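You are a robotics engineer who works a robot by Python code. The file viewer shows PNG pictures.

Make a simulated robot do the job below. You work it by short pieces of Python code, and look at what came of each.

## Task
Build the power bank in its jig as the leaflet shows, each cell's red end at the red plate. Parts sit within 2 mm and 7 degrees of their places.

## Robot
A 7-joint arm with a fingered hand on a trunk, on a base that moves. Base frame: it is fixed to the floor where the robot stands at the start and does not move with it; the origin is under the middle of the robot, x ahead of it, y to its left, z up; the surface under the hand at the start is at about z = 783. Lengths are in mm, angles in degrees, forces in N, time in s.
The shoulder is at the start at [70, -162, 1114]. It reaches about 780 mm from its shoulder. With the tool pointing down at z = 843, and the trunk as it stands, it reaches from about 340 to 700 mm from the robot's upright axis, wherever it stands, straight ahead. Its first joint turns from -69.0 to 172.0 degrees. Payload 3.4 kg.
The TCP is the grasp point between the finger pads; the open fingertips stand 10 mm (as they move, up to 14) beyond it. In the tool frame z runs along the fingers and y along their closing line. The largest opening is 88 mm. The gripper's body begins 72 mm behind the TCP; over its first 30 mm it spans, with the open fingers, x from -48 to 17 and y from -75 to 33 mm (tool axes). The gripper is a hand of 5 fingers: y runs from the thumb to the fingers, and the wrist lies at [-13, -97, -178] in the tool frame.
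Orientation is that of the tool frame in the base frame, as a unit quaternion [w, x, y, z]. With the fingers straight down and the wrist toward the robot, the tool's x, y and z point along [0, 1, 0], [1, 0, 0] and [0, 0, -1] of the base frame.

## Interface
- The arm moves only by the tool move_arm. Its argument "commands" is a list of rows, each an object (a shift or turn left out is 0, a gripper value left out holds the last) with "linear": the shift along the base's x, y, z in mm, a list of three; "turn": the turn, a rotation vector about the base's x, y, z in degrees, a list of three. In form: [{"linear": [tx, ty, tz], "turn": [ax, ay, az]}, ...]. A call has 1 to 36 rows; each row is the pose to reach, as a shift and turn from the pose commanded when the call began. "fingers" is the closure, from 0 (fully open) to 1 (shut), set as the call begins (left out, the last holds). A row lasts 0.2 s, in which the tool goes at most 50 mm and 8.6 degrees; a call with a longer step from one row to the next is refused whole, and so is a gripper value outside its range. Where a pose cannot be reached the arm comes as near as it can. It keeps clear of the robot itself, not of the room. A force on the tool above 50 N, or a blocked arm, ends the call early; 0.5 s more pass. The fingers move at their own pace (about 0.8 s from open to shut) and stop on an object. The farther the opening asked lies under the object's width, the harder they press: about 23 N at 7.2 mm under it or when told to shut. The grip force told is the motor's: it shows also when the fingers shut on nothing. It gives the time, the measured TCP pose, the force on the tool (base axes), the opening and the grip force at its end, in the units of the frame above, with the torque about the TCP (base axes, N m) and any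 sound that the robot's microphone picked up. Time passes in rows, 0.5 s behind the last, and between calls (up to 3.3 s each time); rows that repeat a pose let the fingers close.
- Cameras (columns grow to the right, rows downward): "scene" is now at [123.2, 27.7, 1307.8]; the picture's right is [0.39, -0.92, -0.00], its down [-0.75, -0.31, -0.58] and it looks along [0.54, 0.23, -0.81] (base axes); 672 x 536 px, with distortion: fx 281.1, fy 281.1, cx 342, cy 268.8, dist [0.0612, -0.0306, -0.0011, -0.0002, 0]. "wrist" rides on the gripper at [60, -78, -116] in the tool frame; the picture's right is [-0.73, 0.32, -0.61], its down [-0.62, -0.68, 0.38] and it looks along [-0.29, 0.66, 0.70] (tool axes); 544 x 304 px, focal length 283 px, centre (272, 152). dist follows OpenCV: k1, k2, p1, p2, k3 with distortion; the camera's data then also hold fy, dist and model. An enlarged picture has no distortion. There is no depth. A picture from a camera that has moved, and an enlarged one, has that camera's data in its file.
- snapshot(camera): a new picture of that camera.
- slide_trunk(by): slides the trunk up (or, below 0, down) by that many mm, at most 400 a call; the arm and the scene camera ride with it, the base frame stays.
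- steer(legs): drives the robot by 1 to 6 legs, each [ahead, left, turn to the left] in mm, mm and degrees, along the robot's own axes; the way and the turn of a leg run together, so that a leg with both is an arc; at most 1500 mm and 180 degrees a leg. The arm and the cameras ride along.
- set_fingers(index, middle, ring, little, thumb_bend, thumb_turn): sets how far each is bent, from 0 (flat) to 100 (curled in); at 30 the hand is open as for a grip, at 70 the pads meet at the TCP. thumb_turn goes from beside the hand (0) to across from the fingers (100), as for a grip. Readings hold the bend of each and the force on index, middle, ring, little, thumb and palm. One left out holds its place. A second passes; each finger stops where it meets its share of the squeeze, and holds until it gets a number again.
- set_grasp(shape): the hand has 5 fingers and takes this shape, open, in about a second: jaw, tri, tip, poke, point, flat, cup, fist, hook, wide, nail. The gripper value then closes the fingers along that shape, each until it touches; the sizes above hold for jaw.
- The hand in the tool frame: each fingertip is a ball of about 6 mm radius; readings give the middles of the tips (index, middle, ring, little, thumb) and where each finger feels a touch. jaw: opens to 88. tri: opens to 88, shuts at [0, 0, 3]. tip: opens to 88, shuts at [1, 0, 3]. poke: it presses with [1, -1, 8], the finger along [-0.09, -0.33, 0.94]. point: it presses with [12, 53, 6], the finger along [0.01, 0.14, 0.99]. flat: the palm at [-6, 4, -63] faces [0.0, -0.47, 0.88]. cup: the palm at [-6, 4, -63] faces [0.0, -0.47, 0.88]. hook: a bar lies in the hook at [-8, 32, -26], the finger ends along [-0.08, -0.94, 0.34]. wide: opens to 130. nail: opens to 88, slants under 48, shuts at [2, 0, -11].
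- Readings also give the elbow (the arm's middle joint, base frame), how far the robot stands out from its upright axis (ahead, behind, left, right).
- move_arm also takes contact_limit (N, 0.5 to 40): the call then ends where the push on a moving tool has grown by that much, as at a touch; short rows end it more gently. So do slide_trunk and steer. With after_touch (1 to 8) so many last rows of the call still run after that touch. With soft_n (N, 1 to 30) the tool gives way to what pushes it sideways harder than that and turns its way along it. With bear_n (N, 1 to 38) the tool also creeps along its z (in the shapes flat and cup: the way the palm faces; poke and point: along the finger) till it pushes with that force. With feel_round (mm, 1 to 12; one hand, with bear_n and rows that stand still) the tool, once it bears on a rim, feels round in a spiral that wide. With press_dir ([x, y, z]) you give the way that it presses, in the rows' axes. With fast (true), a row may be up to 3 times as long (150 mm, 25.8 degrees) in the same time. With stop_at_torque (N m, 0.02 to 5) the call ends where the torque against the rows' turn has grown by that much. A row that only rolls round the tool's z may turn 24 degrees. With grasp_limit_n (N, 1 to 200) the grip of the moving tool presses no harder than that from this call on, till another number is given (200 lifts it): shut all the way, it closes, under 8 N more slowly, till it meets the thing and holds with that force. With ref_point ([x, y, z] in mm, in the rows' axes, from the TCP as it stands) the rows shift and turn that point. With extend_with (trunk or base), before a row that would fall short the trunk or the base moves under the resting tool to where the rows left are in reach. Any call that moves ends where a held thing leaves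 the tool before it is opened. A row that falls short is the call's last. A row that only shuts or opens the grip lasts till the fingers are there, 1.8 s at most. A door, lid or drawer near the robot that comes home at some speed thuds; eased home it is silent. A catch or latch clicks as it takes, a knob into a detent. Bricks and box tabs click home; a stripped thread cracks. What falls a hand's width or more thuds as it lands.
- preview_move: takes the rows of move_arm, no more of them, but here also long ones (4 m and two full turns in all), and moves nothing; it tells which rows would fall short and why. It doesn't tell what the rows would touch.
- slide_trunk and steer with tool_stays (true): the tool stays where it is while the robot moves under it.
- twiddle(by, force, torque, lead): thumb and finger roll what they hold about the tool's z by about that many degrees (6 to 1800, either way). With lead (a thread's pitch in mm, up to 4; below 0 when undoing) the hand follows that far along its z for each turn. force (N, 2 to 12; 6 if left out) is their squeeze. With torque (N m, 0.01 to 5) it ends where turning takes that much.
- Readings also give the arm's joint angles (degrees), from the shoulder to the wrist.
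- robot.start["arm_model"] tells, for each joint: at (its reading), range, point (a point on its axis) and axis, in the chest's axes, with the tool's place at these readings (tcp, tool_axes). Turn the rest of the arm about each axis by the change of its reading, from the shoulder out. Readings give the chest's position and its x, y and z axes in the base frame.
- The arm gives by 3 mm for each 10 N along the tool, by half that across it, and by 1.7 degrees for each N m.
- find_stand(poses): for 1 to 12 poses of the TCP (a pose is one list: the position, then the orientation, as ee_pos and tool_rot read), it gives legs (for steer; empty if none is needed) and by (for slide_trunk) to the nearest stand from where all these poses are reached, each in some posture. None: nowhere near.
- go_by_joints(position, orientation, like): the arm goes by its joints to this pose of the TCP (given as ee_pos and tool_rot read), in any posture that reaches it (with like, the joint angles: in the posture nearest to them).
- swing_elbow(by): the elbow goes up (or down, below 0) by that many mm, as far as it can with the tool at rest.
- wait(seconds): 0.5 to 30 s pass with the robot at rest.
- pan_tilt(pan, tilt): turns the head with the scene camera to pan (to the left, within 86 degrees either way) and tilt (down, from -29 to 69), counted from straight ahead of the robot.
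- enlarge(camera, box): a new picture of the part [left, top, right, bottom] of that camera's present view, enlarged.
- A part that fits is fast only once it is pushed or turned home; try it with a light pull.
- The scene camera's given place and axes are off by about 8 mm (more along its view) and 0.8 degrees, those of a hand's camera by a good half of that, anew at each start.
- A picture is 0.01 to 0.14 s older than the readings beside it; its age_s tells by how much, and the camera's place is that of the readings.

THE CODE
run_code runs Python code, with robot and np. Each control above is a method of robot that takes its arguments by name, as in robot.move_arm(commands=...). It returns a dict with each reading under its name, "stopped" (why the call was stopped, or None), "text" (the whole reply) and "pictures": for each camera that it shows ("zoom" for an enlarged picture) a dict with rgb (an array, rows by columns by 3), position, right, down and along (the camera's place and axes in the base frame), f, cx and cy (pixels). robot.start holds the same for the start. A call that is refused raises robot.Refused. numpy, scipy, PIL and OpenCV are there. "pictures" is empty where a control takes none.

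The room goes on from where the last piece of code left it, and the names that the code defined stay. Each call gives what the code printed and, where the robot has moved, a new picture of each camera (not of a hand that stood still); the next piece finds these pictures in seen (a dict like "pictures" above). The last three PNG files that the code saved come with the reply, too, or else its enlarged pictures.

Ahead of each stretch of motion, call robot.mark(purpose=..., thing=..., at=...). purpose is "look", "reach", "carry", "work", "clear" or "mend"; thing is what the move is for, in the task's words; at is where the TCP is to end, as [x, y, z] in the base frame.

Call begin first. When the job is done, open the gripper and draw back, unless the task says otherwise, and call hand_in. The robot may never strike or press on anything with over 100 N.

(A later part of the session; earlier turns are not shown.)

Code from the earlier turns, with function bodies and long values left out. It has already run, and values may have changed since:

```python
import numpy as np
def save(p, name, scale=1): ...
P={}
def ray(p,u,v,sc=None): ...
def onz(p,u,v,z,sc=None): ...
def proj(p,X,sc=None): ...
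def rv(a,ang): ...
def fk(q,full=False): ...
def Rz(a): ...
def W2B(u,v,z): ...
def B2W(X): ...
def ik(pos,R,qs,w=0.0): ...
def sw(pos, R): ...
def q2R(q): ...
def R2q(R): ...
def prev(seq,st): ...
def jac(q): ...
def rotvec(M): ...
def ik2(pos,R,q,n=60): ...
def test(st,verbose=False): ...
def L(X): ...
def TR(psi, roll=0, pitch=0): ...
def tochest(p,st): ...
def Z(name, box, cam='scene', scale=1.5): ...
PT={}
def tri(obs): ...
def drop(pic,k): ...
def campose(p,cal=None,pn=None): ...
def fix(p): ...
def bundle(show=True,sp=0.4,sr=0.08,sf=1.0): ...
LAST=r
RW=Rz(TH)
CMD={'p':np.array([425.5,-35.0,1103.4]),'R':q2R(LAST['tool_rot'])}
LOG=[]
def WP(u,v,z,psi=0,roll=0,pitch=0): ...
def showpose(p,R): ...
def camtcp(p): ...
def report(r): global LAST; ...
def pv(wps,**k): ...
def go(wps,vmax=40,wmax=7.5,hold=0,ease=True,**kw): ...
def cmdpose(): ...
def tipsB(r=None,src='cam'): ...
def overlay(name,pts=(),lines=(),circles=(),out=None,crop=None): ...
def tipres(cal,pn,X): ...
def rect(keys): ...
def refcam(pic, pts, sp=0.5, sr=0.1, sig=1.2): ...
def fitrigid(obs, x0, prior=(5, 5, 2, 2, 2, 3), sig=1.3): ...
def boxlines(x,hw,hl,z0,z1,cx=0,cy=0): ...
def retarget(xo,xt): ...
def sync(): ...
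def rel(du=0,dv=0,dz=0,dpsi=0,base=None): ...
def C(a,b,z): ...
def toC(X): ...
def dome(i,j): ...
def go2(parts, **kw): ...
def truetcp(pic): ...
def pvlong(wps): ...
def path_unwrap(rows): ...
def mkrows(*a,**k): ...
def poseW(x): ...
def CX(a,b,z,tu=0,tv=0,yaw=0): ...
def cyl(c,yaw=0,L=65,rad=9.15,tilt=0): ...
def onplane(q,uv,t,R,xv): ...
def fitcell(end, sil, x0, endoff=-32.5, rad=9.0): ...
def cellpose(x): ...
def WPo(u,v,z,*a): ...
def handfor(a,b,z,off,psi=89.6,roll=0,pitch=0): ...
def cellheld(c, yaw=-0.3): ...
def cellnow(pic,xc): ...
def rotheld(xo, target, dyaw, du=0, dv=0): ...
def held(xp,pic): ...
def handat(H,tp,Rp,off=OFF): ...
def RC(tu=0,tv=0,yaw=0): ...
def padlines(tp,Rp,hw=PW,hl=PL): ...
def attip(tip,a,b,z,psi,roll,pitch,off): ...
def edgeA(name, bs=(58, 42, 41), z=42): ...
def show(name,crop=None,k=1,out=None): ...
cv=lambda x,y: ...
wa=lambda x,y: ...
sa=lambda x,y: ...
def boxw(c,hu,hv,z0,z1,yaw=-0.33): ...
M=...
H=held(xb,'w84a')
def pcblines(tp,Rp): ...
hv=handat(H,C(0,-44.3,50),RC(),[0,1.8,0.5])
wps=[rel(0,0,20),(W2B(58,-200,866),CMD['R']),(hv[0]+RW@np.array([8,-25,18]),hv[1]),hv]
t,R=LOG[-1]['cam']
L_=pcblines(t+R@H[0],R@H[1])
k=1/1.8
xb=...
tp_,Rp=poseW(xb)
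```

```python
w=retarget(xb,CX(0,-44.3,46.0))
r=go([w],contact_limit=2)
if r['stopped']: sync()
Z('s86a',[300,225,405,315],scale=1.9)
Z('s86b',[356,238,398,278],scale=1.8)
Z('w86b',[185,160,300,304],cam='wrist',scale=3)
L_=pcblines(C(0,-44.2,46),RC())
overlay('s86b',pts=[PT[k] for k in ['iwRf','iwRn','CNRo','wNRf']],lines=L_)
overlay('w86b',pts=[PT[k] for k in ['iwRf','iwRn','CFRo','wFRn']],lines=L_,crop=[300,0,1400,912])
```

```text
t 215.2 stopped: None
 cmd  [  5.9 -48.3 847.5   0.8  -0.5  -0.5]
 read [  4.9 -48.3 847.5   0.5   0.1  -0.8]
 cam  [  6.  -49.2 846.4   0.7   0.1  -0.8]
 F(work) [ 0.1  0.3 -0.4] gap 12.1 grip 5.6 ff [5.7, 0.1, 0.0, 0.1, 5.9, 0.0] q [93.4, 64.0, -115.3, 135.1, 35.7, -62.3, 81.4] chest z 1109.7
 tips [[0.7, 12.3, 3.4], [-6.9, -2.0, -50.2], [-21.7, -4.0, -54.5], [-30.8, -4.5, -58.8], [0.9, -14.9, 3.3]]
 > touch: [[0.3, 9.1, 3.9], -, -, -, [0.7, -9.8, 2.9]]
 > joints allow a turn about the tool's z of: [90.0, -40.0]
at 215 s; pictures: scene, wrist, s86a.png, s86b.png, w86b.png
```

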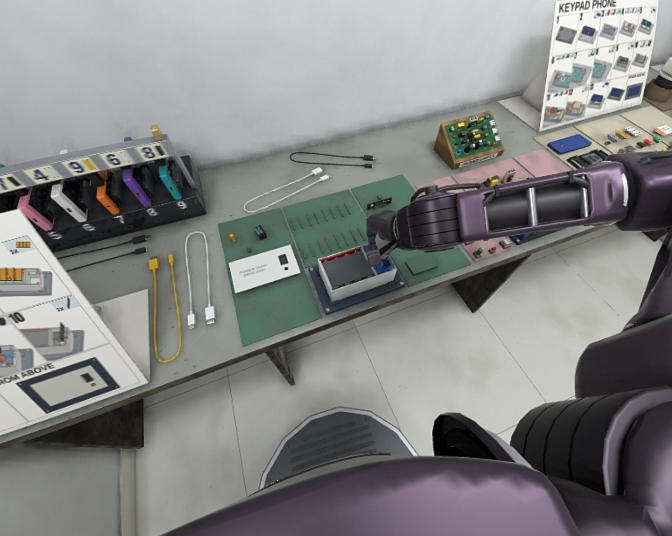

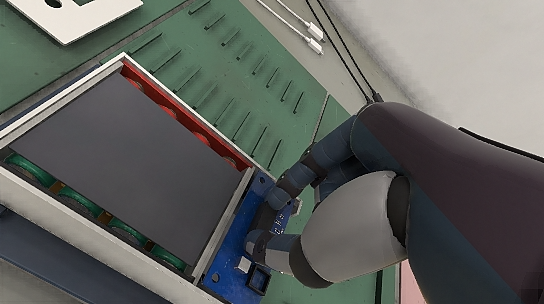

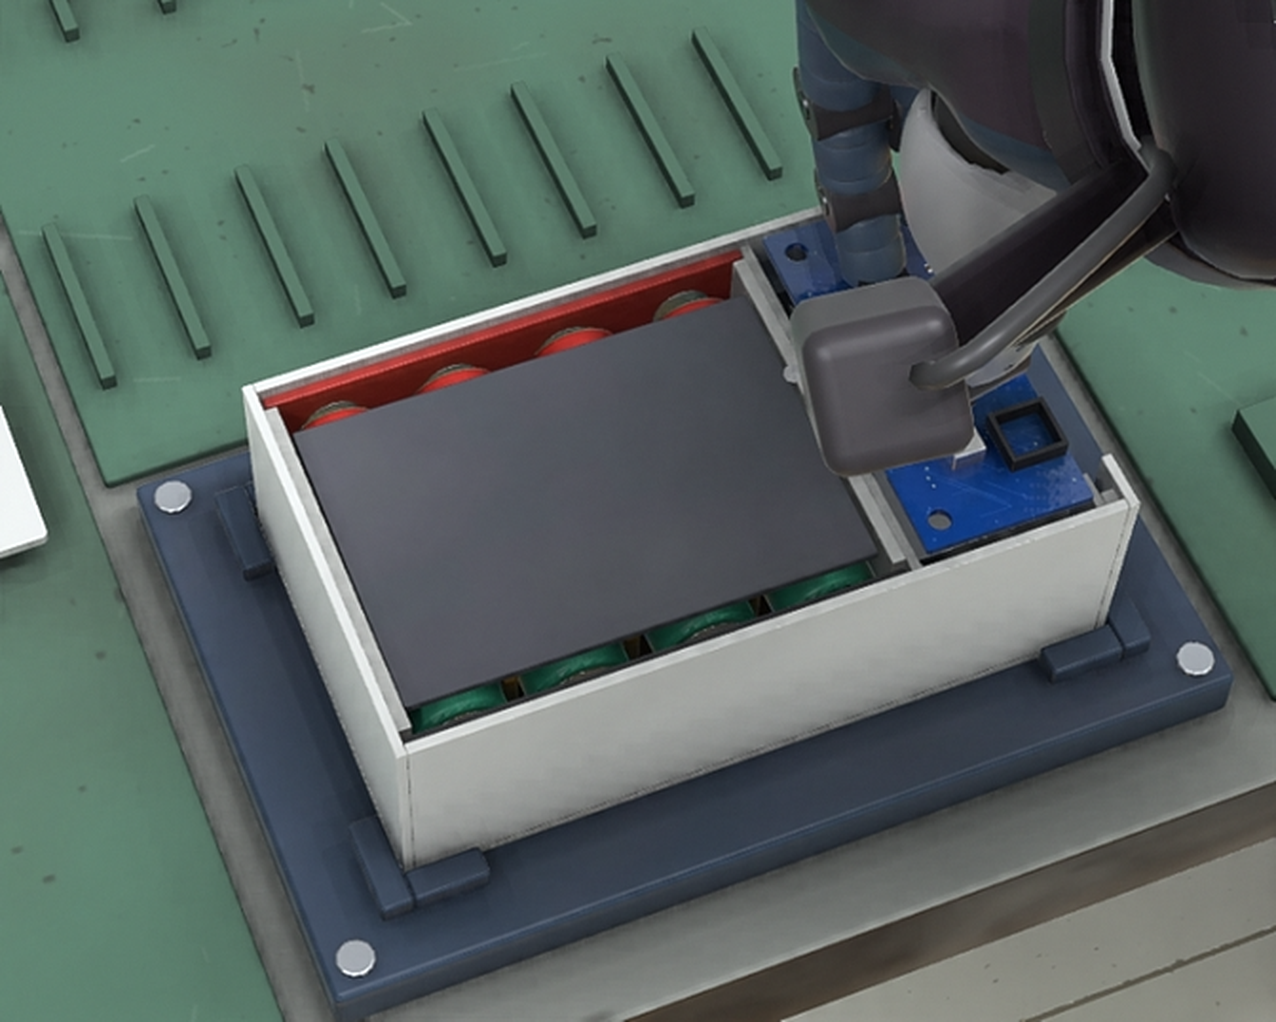

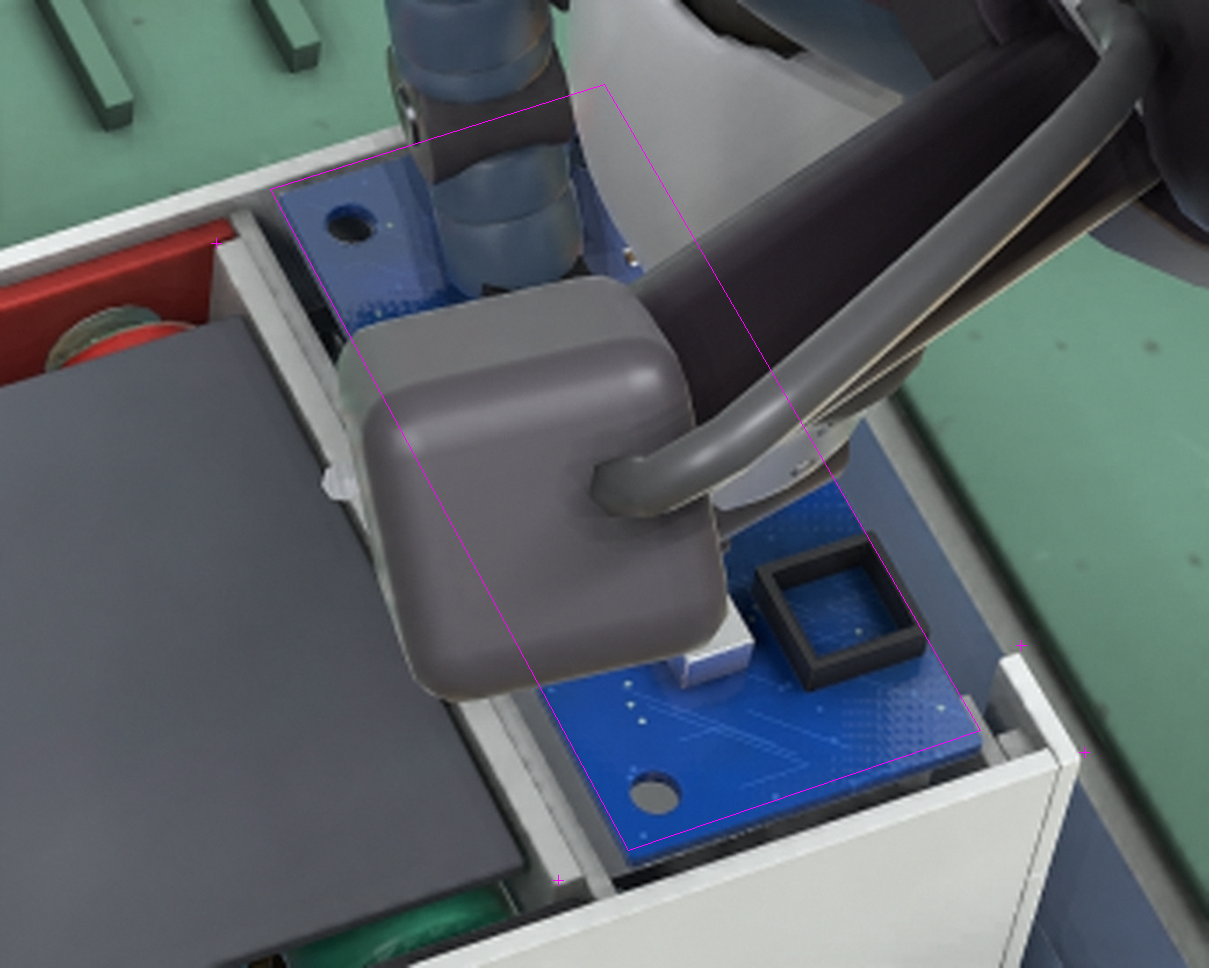

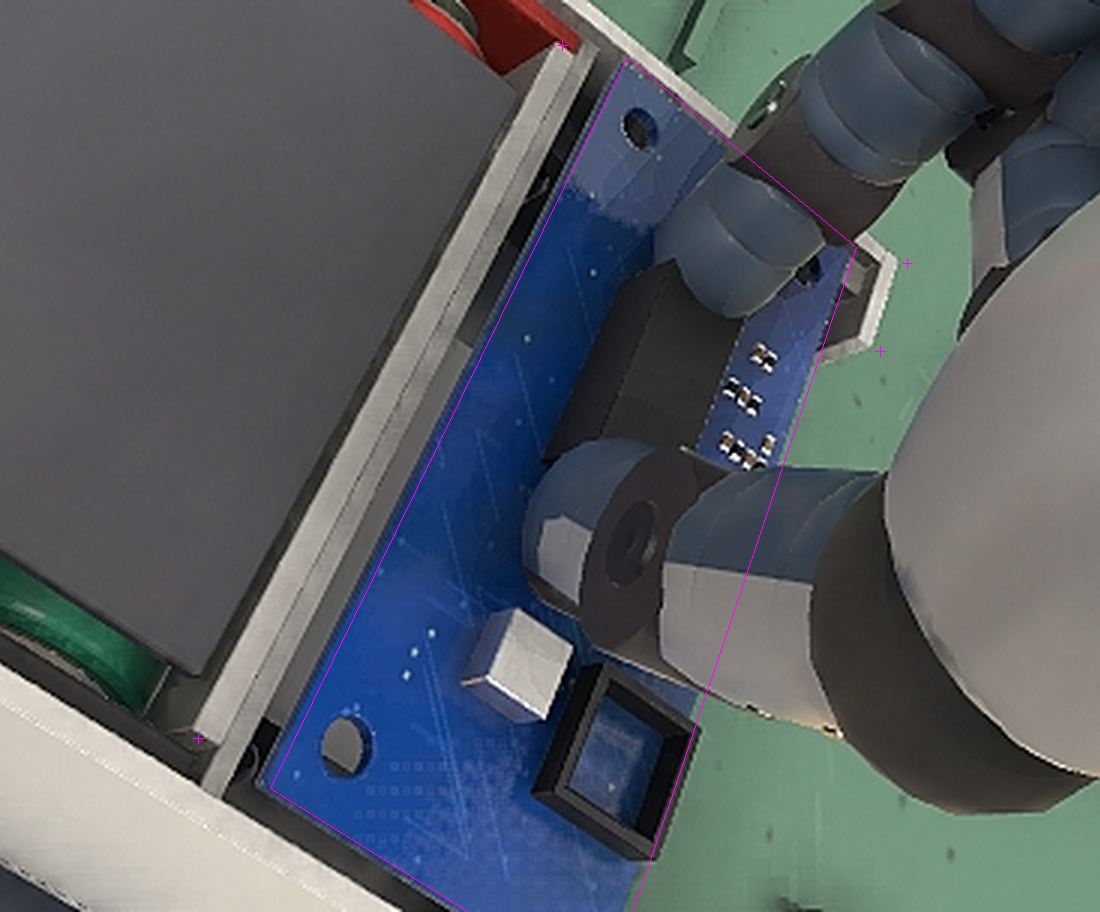

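```python
r=go([rel(0.1,0,-19)],contact_limit=2.2)
if r['stopped']: sync()
Z('s87b',[356,238,398,278],scale=1.8)
Z('w87b',[185,160,300,304],cam='wrist',scale=3)
L_=pcblines(C(0,-44.2,26.9),RC())
overlay('s87b',pts=[PT[k] for k in ['iwRf','iwRn','CNRo','wNRf']],lines=L_)
overlay('w87b',pts=[PT[k] for k in ['iwRf','iwRn','CFRo','wFRn']],lines=L_,crop=[300,0,1400,912])
```

```text
t 216.4 stopped: stopped in row 1: the force on the tool changed by as much as was asked; the commanded pose now lies on the row's line, as far along as the tool got
 cmd  [  6.  -48.3 828.5   0.8  -0.5  -0.5]
 read [  6.5 -47.6 842.3   0.6  -0.2  -0.6]
 cam  [  6.7 -48.4 841.5   0.7  -0.1  -0.7]
 F(work) [0.4 1.7 1.2] gap 12.7 grip 6.0 ff [6.6, 0.0, 0.1, 0.0, 8.2, 0.0] q [92.2, 63.5, -115.3, 134.5, 34.7, -62.2, 81.7] chest z 1109.7
 tips [[1.0, 12.8, 3.7], [-6.9, -2.0, -50.2], [-21.7, -4.0, -54.5], [-30.8, -4.5, -58.8], [0.6, -14.4, 2.5]]
 > touch: [[1.0, 10.0, 4.1], -, -, -, [0.2, -11.2, 4.7]]
 > joints allow a turn about the tool's z of: [90.0, -40.0]
 > stopped in row 1: the force on the tool changed by as much as was asked; the commanded pose now lies on the row's line, as far along as the tool got
sync [  6.  -48.3 828.5] -> [  6.6 -48.1 842.4]
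at 216 s; pictures: scene, wrist, s87b.png, w87b.png
```

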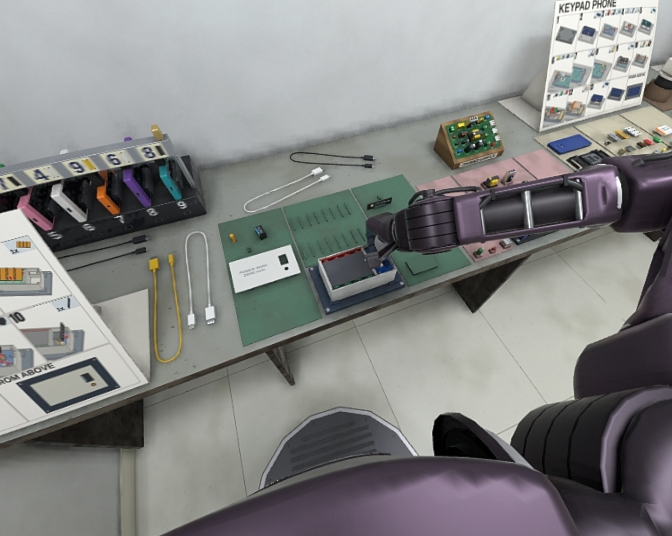

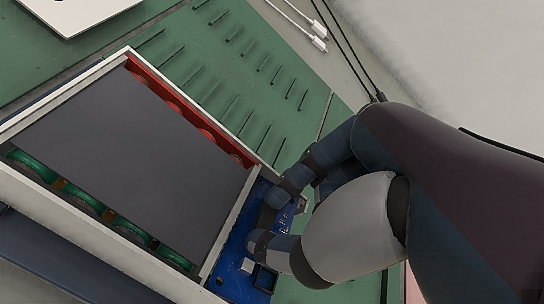

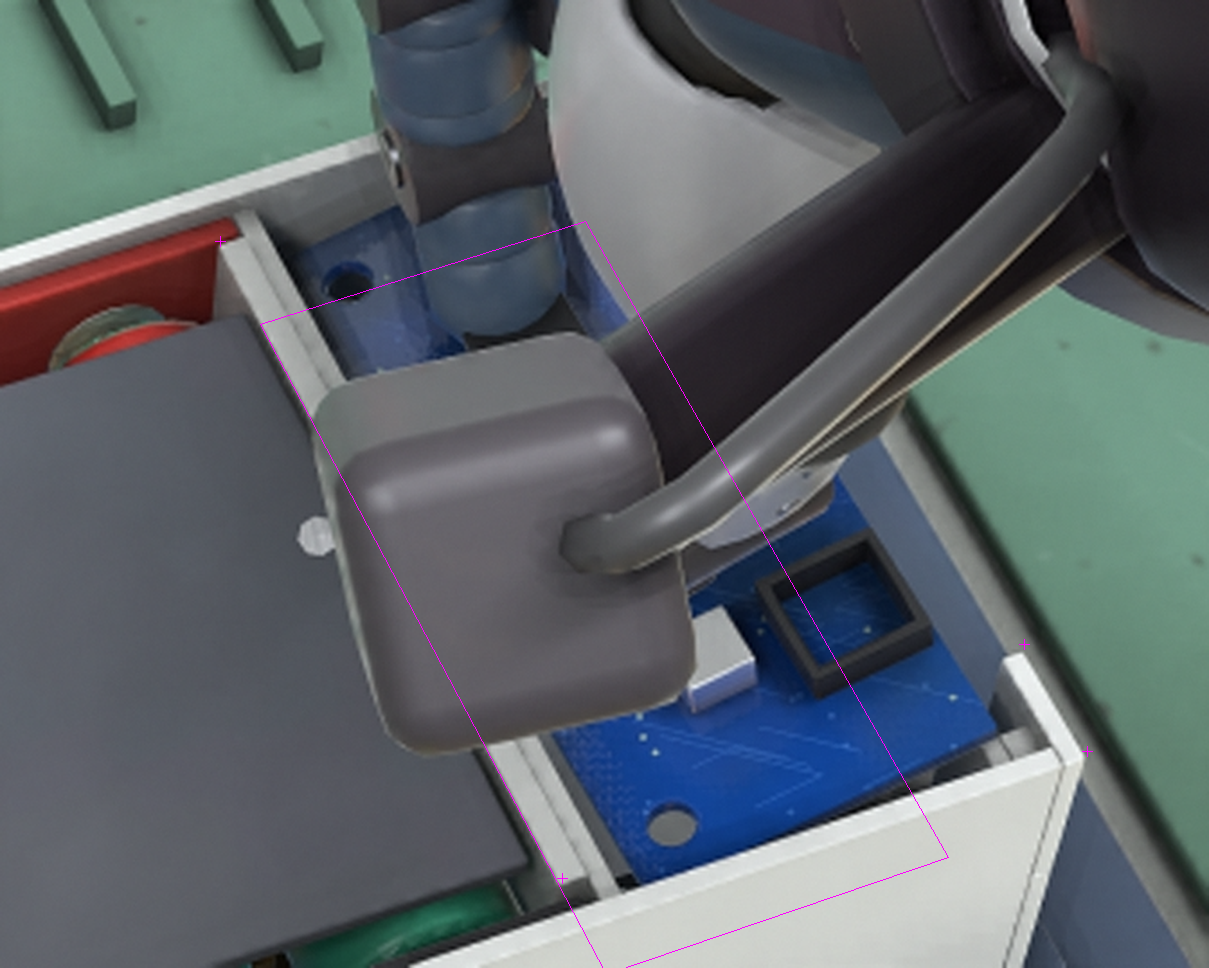

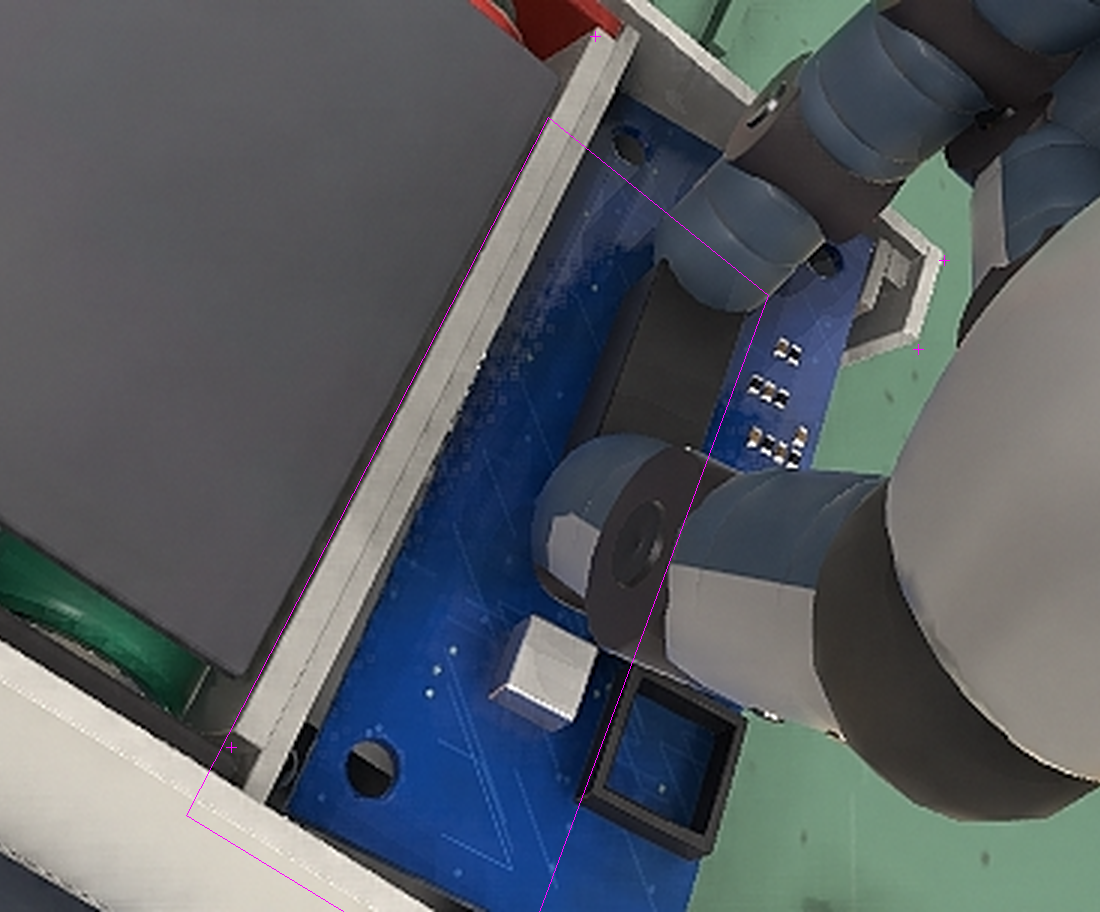

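```python
refcam('s87b',{'iwRf':(218,245),'iwRn':(559,885),'CNRo':(1084,762),'wNRf':(1022,653)},sig=2)
refcam('w87b',{'iwRf':(300+598,28),'iwRn':(300+233,729),'CFRo':(300+941,254),'wFRn':(300+917,341)},sig=2)
xb=fitrigid([('w87b',M['hFL'],(300+630,146)),('w87b',M['hNL'],(300+372,768)),('w87b',M['hFR'],(300+824,261)),('w87b',M['bFL'],(300+618,91)),('w87b',M['soNR'],(300+706,858)),('w87b',M['soFR'],(300+746,719)),
 ('s87b',M['hFL'],(349,281)),('s87b',M['hNL'],(672,824)),('s87b',M['bNR'],(1000,729)),('s87b',M['soNR'],(933,622)),('s87b',M['soFR'],(870,529))],CX(0,-44,41,-10),prior=(3,3,3,8,4,4),sig=2)
tp_,Rp=poseW(xb); print(toC(tp_))
for k_ in ['bFL','bFR','bNL','bNR','hFL','hFR','hNL']: print(k_,toC(tp_+Rp@np.array(M[k_])))
print(showpose(*truetcp('w87b')))
refcam('s86b',{'iwRf':(216,246),'iwRn':(556,886),'CNRo':(1081,763),'wNRf':(1019,654)},sig=2)
refcam('w86b',{'iwRf':(300+557,46),'iwRn':(300+192,730),'CFRo':(300+898,259),'wFRn':(300+868,345)},sig=2)
xb0=fitrigid([('w86b',M['hFL'],(300+640,129)),('w86b',M['hNL'],(300+346,746)),('w86b',M['bFL'],(300+623,63)),('w86b',M['bNL'],(300+262,787)),('w86b',M['soNR'],(300+655,859)),('w86b',M['soFR'],(300+700,731)),
 ('s86b',M['hFL'],(351,223)),('s86b',M['hNL'],(654,793)),('s86b',M['bNR'],(983,742)),('s86b',M['bNL'],(631,863)),('s86b',M['bFL'],(277,194)),('s86b',M['soNR'],(931,628)),('s86b',M['soFR'],(873,533))],CX(0,-44,46),prior=(3,3,3,4,4,4),sig=2)
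tp0,Rp0=poseW(xb0); print(toC(tp0))
for k_ in ['bFL','bFR','bNL','bNR']: print(k_,toC(tp0+Rp0@np.array(M[k_])))
print(showpose(*truetcp('w86b')))
```

```text
refcam ('scene', 127) [ 0.14 -0.17 -0.   -0.08  0.03  0.09] before [  2.5  -3.    3.   -6.2   3.8 -10.6   2.8  -8.2] after [ 0.2  2.8 -0.5  0.6  0.6 -2.8 -0.2 -0.7]
refcam ('wrist', 127) [-0.92 -0.    0.25 -0.04  0.07  0.05] before [-2.4  8.3 -1.  18.1  3.2  6.7  1.1  8.6] after [-2.1 -0.1  0.5  2.   1.9 -1.5 -0.3 -0.3]
fit [ -0.58 -51.67 831.08 -11.84   1.53   1.05] +- [0.18 0.17 0.33 0.53 0.29 0.14] res [ 4.   1.9  1.9 -0.3  1.7  0.3 -6.3 -4.5  2.9 -2.8  0.5  1.9  2.2  1.   0.6  0.3 -1.6  0.7 -1.7  3.9  0.3  0.4]
[  0.5 -46.1  40.2]
bFL [ 35.1 -30.2  36. ]
bFR [ 35.9 -60.3  42.3]
bNL [-34.9 -31.8  38.1]
bNR [-34.  -61.9  44.4]
hFL [ 30.2 -34.6  37. ]
hFR [ 30.8 -56.2  41.5]
hNL [-29.8 -36.   38.8]
[  5.8 -48.7 841.8   0.8  -0.2  -0.7]
refcam ('scene', 126) [ 0.11 -0.14  0.04 -0.08  0.03  0.1 ] before [  0.9  -3.    2.4  -5.9   3.3 -10.5   2.4  -8.2] after [-0.5  2.7 -0.4  0.7  0.8 -2.8  0.1 -0.7]
refcam ('wrist', 126) [-0.54 -0.02  0.92 -0.08 -0.01 -0.05] before [ 5.  -0.6  6.1  8.7  9.4  4.8 12.4  6.1] after [-2.4 -3.3 -0.4  0.4  0.5  1.1  3.4  1.8]
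fit [ -1.27 -50.45 836.48  -0.34  -0.52  -0.66] +- [0.16 0.14 0.29 0.43 0.25 0.13] res [ 0.3 -0.4 -0.   1.7  1.7 -1.1  0.8 -1.4  1.5  1.2  1.6 -2.8 -0.3  1.8  1.   1.4  0.8  1.2  0.  -1.2  1.5  1.1 -2.4  4.  -1.8 -2. ]
[ -0.2 -44.8  45.6]
bFL [ 34.9 -29.6  45.8]
bFR [ 34.8 -60.4  46. ]
bNL [-35.1 -29.3  45.2]
bNR [-35.2 -60.1  45.4]
[  5.5 -49.6 847.5   0.6  -0.   -0.8]
at 216 s; pictures: none, as the robot has not moved
```

```python
robot.mark(purpose='mend',thing='circuit board',at=[float(x) for x in C(6,-42.5,45)])
w1=retarget(xb,CX(0,-43.7,40.8,-11.8,0.5)); w2=retarget(xb,CX(0,-43.7,37.5,-8,0)); w3=retarget(xb,CX(0,-43.9,34.8,0,0))
for w in (w1,w2,w3): print(showpose(*w))
r=go2([([w1],dict(vmax=2,wmax=1,ease=False)),([w2,w3],dict(vmax=2.5,wmax=3,ease=False))],contact_limit=2.5)
Z('s88b',[356,238,398,278],scale=1.8)
Z('w88b',[185,160,300,304],cam='wrist',scale=3)
L_=pcblines(C(0,-44.15,34.8),RC())
overlay('s88b',pts=[PT[k] for k in ['iwRf','iwRn','CNRo','wNRf']],lines=L_)
overlay('w88b',pts=[PT[k] for k in ['iwRf','iwRn','CFRo','wFRn']],lines=L_,crop=[300,0,1400,912])
```

```text
[  5.9 -45.8 843.2  -0.6  -0.4  -1.8]
[  5.8 -46.6 840.1  -0.7   3.4  -2.3]
[  5.8 -48.5 837.7  -1.   11.4  -2.1]
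t 218.3 stopped: stopped in row 7: the force on the tool changed by as much as was asked; the commanded pose now lies on the row's line, as far along as the tool got
 cmd  [  5.8 -48.5 837.7  -1.   11.4  -2.1]
 read [  6.  -47.8 839.9  -0.6   7.   -2. ]
 cam  [  5.3 -48.6 837.2  -0.7   6.9  -2.1]
 F(work) [ 0.  -0.5 -0.4] gap 11.5 grip 5.3 ff [5.2, 0.1, 0.1, 0.0, 4.6, 0.0] q [89.4, 67.6, -113.9, 134.0, 32.7, -54.6, 83.9] chest z 1109.6
 tips [[-0.5, 11.6, 4.3], [-7.5, -2.6, -48.9], [-20.7, -3.4, -54.2], [-30.5, -5.1, -58.5], [0.1, -15.8, 3.1]]
 > touch: [[0.2, 8.0, 3.6], -, -, -, [-0.1, -10.9, 5.2]]
 > joints allow a turn about the tool's z of: [90.0, -30.0]
 > stopped in row 7: the force on the tool changed by as much as was asked; the commanded pose now lies on the row's line, as far along as the tool got
sync [  5.8 -48.5 837.7] -> [  5.8 -44.3 840.8]
at 218 s; pictures: scene, wrist, s88b.png, w88b.png
```

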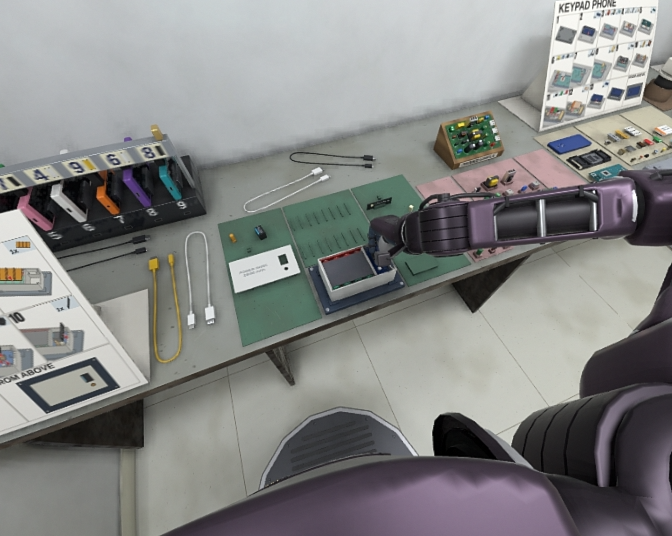

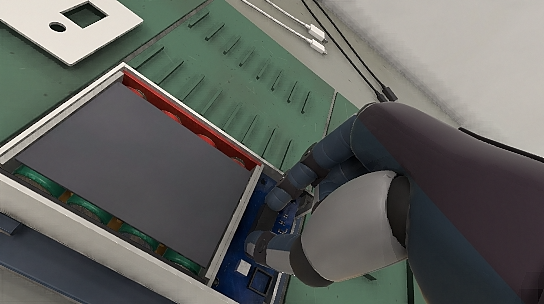

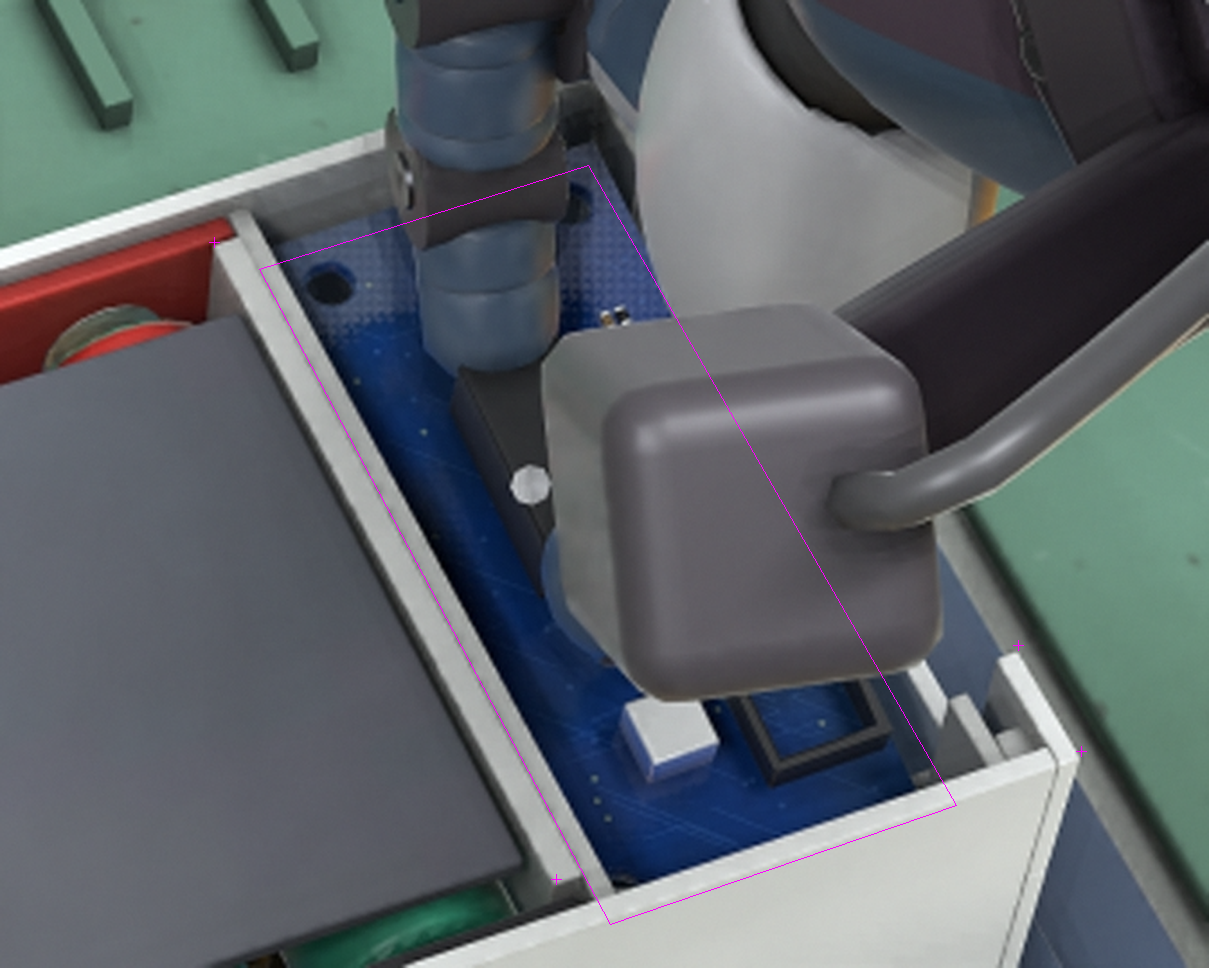

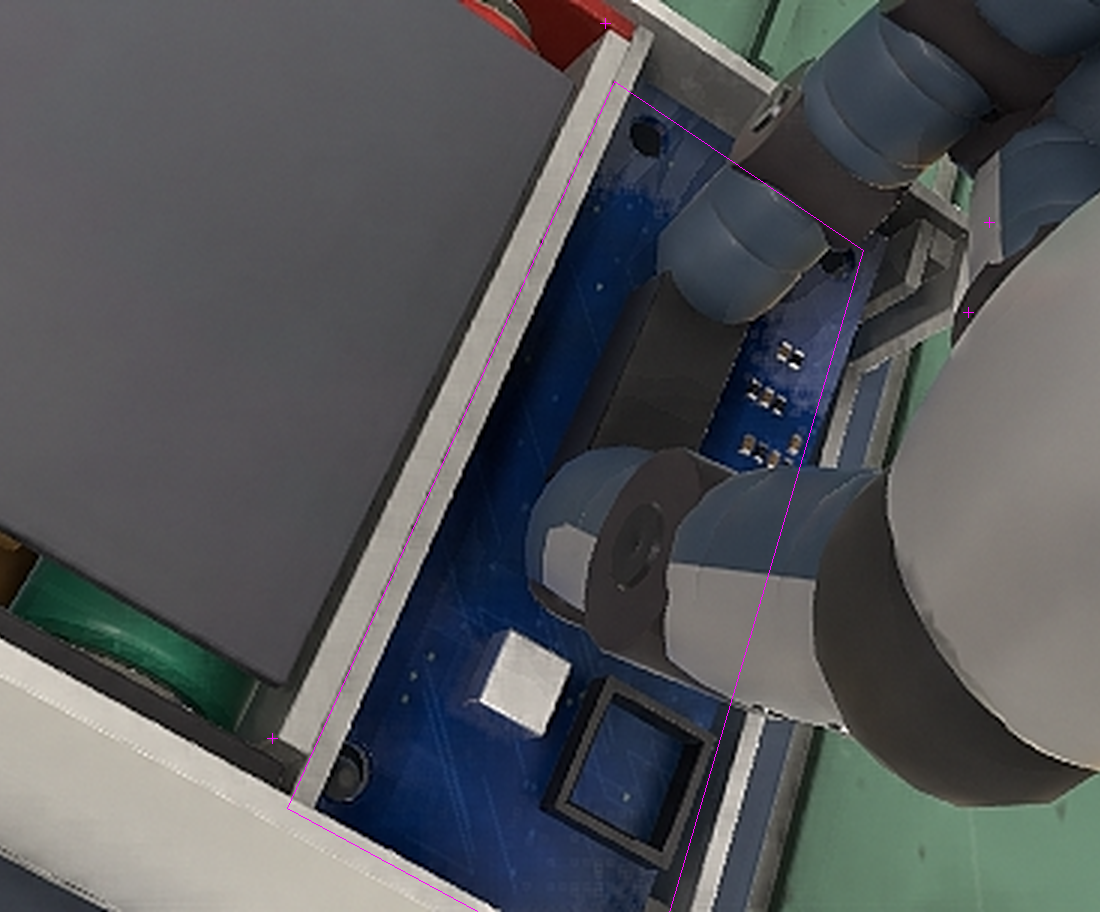

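```python
CMD['R']=q2R(LAST['tool_rot']); sync(); print(showpose(CMD['p'],CMD['R']))
refcam('s88b',{'iwRf':(215,246),'iwRn':(555,886),'CNRo':(1079,763),'wNRf':(1017,654)},sig=2)
refcam('w88b',{'iwRf':(300+610,30),'iwRn':(300+280,737),'wFRn':(300+968,322)},sig=2)
M['swNL']=(-21.9,4.85,4); M['swNR']=(-21.9,-0.85,4); M['soFL']=(-15.4,-4.3,3.5)
xb=fitrigid([('w88b',M['hFL'],(300+648,136)),('w88b',M['hNL'],(300+345,771)),('w88b',M['hFR'],(300+838,257)),('w88b',M['soNR'],(300+668,868)),('w88b',M['soFR'],(300+717,731)),('w88b',M['soNL'],(300+552,803)),('w88b',M['soFL'],(300+609,676)),
 ('s88b',M['hFL'],(331,282)),('s88b',M['bFR'],(588,146)),('s88b',M['soNR'],(891,728)),('s88b',M['soNL'],(778,767)),('s88b',M['swNL'],(652,766)),('s88b',M['swNR'],(718,742))],CX(0,-44,34,-3),prior=(3,3,3,8,6,4),sig=2)
tp_,Rp=poseW(xb); print(toC(tp_))
for k_ in ['bFL','bFR','bNL','bNR','hFL','hFR','hNL']: print(k_,toC(tp_+Rp@np.array(M[k_])))
print(showpose(*truetcp('w88b')))
```

```text
sync [  5.8 -44.3 840.8] -> [  5.7 -46.5 839.5]
[  5.7 -46.5 839.5  -0.6   7.   -2. ]
refcam ('scene', 128) [ 0.11 -0.11  0.09 -0.08  0.03  0.11] before [ -0.3  -3.4   1.1  -6.6   2.9 -11.2   2.   -8.9] after [-0.8  2.8 -0.9  0.6  1.2 -2.8  0.5 -0.7]
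refcam ('wrist', 128) [-0.36  0.7   0.79 -0.03 -0.04  0.13] before [-4.1 -6.7 -7.   1.9  0.7 -9.5] after [-0.5 -0.5 -1.   3.   1.6 -4.4]
fit [ -0.93 -49.28 825.19  -2.3   -7.43  -0.6 ] +- [0.19 0.16 0.36 0.59 0.29 0.14] res [ 1.3 -0.1  1.6 -1.1 -1.1 -0.4  0.2 -0.8 -1.   3.4  6.1  3.2  2.3 -1.8 -2.9  4.3  1.9 -3.1 -2.6  3.1 -3.7  4.2  0.4 -2.1 -1.5 -0.5]
[  0.2 -43.7  34.3]
bFL [ 34.9 -28.3  38.2]
bFR [ 34.8 -59.1  39.4]
bNL [-34.5 -28.3  29.2]
bNR [-34.6 -59.1  30.4]
hFL [ 30.  -32.7  37.8]
hFR [ 29.8 -54.7  38.6]
hNL [-29.5 -32.7  30. ]
[  5.  -47.8 838.1  -0.6   6.9  -2.1]
at 218 s; pictures: scene, wrist
```

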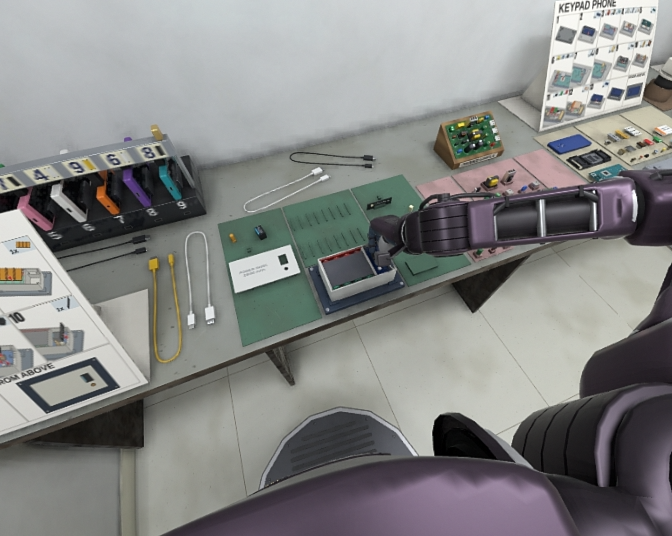

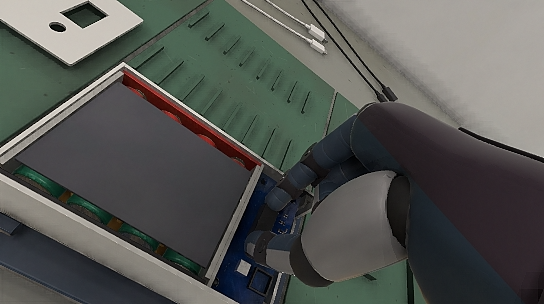

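```python
robot.mark(purpose='carry',thing='circuit board',at=[float(x) for x in C(6,-42.5,37.5)])
w1=retarget(xb,CX(0,-44.0,31.0,-1.2,-5)); w2=retarget(xb,CX(0,-44.1,28.3,-0.5,-3.2)); w3=(w2[0]-np.array([0,0,3.0]),w2[1])
r=go2([([w1,w2,w3],dict(vmax=1.8,wmax=1.5,ease=False))],contact_limit=4)
Z('s89b',[356,238,398,278],scale=1.8)
Z('w89b',[185,160,300,304],cam='wrist',scale=3)
L_=pcblines(C(0,-44.15,26.9),RC()); hp=[C(30,-33.1,26.9),C(30,-55.2,26.9),C(-30,-33.1,26.9)]
overlay('s89b',pts=[PT[k] for k in ['iwRf','iwRn','CNRo','wNRf']]+hp,lines=L_)
overlay('w89b',pts=[PT[k] for k in ['iwRf','iwRn','CFRo','wFRn']]+hp,lines=L_,crop=[300,0,1400,912])
```

```text
t 219.7 stopped: None
 cmd  [  6.6 -47.3 830.1  -0.4   8.7   2.2]
 read [  6.6 -47.7 831.5  -0.7   8.7   1.9]
 cam  [  6.8 -49.4 830.2  -0.6   8.6   1.7]
 F(work) [ 1.1 -1.4  0.6] gap 12.3 grip 6.1 ff [6.3, 0.0, 0.0, 0.1, 6.2, 0.0] q [89.9, 67.0, -114.2, 130.6, 39.2, -51.7, 80.5] chest z 1109.7
 tips [[0.7, 12.5, 4.4], [-7.5, -2.6, -48.9], [-21.6, -2.9, -54.6], [-31.0, -4.5, -59.2], [0.1, -15.8, 3.1]]
 > touch: [[1.0, 7.5, 3.9], -, -, -, [0.9, -11.2, 4.7]]
 > joints allow a turn about the tool's z of: [120.0, -30.0]
at 220 s; pictures: scene, wrist, s89b.png, w89b.png
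```

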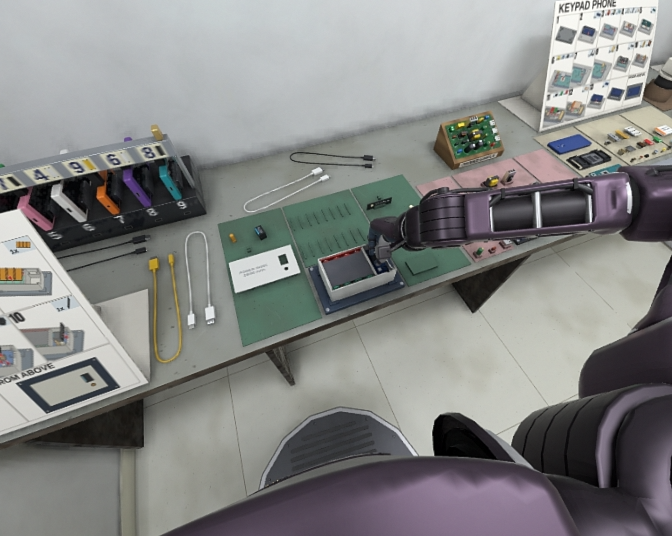

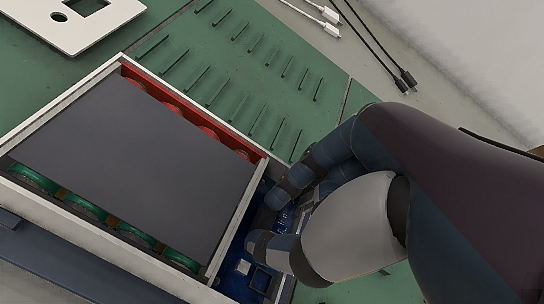

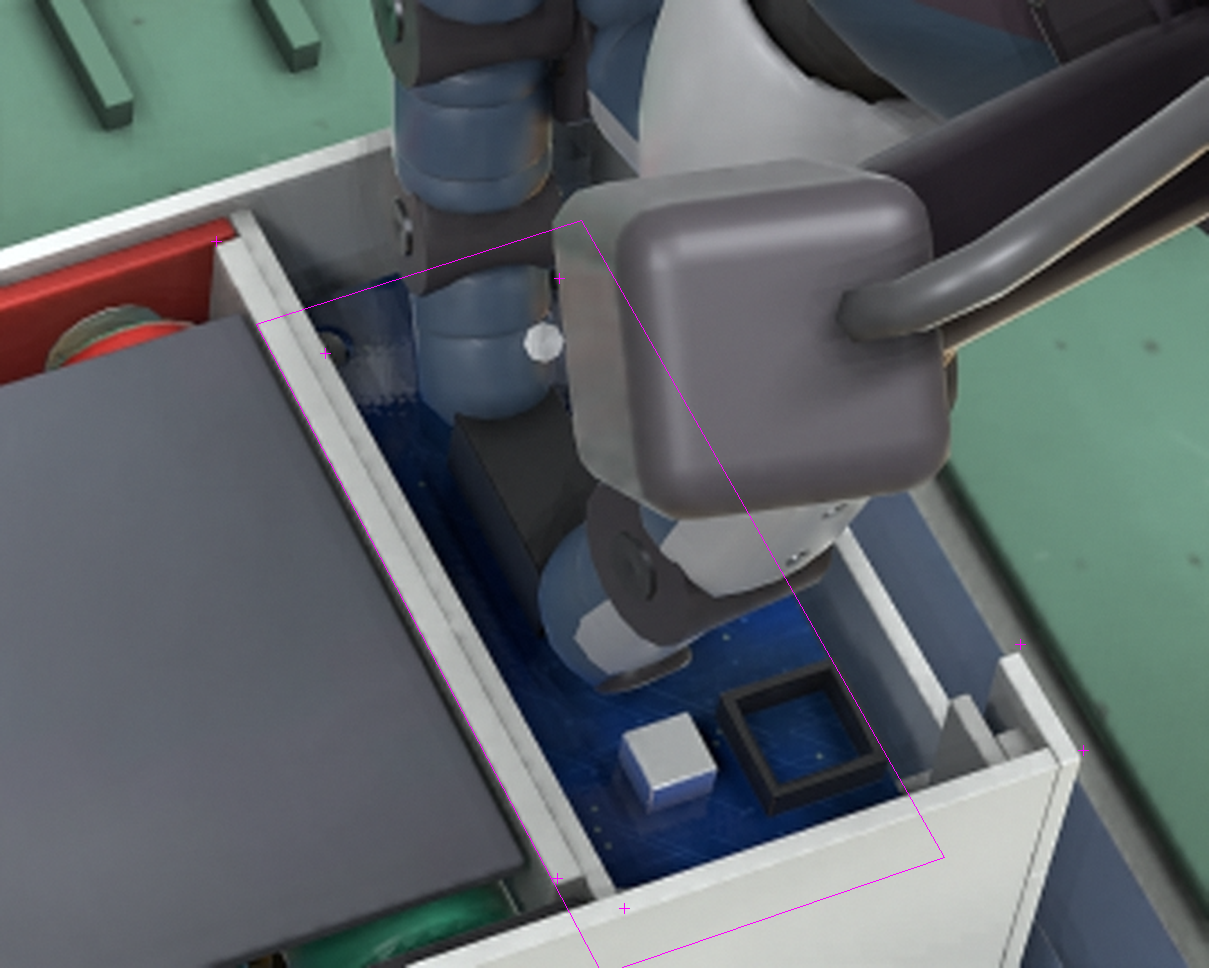

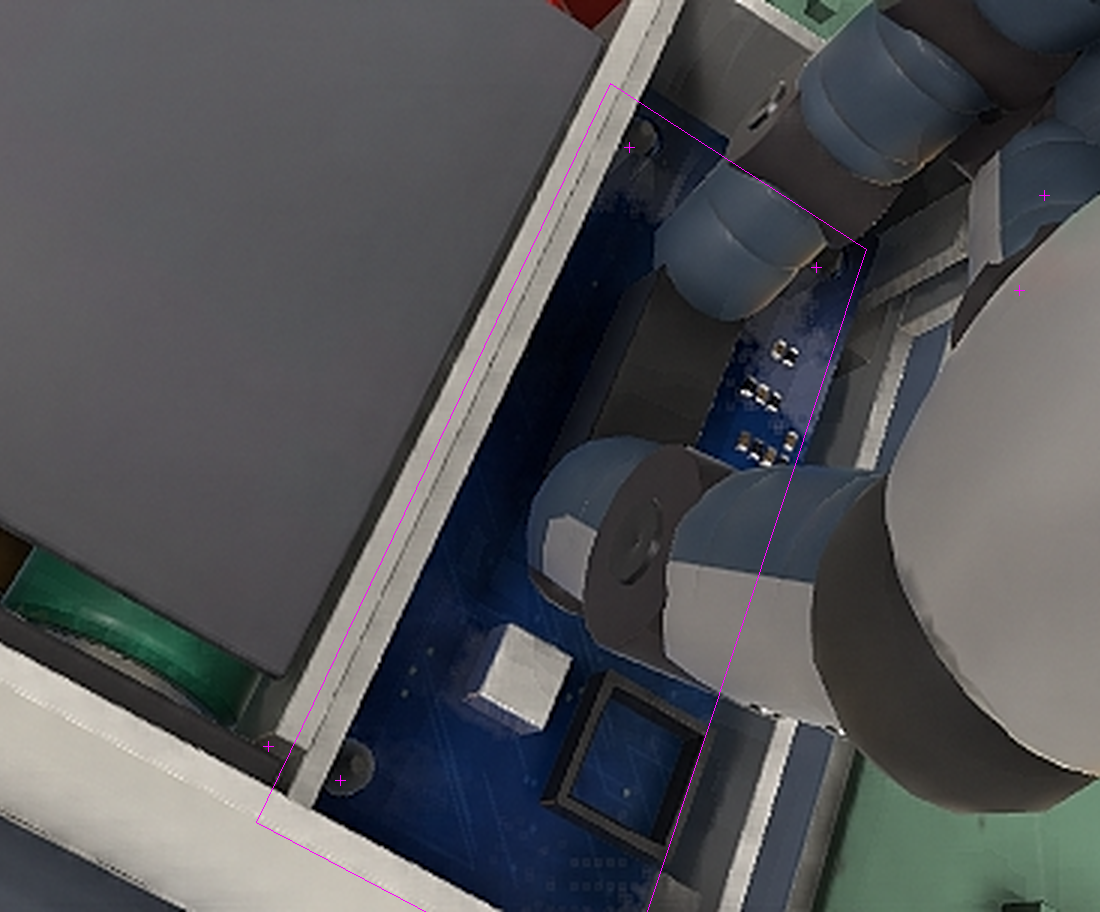

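```python
robot.mark(purpose='work',thing='circuit board',at=[float(x) for x in CMD['p']-np.array([0,0,3])])
r=go([rel(0.3,-0.4,-6)],vmax=1.2,ease=False,contact_limit=8)
if r['stopped']: sync()
Z('s90b',[356,238,398,278],scale=1.8)
Z('w90b',[185,160,300,304],cam='wrist',scale=3)
overlay('s90b',pts=[PT[k] for k in ['iwRf','iwRn','CNRo','wNRf']]+hp,lines=L_)
overlay('w90b',pts=[PT[k] for k in ['iwRf','iwRn','CFRo','wFRn']]+hp,lines=L_,crop=[300,0,1400,912])
```

```text
t 221.1 stopped: None
 cmd  [  6.9 -47.7 824.1  -0.4   8.7   2.2]
 read [  5.9 -48.5 827.6  -0.6   8.7   1.6]
 cam  [  7.2 -49.2 827.5  -0.6   8.6   1.4]
 F(work) [-0.5 -0.3  7.8] gap 13.5 grip 6.2 ff [10.0, 0.1, 0.0, 0.0, 7.2, 0.0] q [89.0, 66.7, -114.1, 130.3, 38.0, -51.5, 81.1] chest z 1108.5
 tips [[1.1, 12.4, 3.5], [-7.5, -2.6, -48.9], [-21.6, -2.9, -54.6], [-31.0, -4.5, -59.2], [0.1, -15.8, 3.1]]
 > touch: [[0.1, 9.6, 5.8], -, -, -, [1.0, -11.1, 3.1]]
 > joints allow a turn about the tool's z of: [120.0, -30.0]
 > heard: snap
at 221 s; pictures: scene, wrist, s90b.png, w90b.png
```

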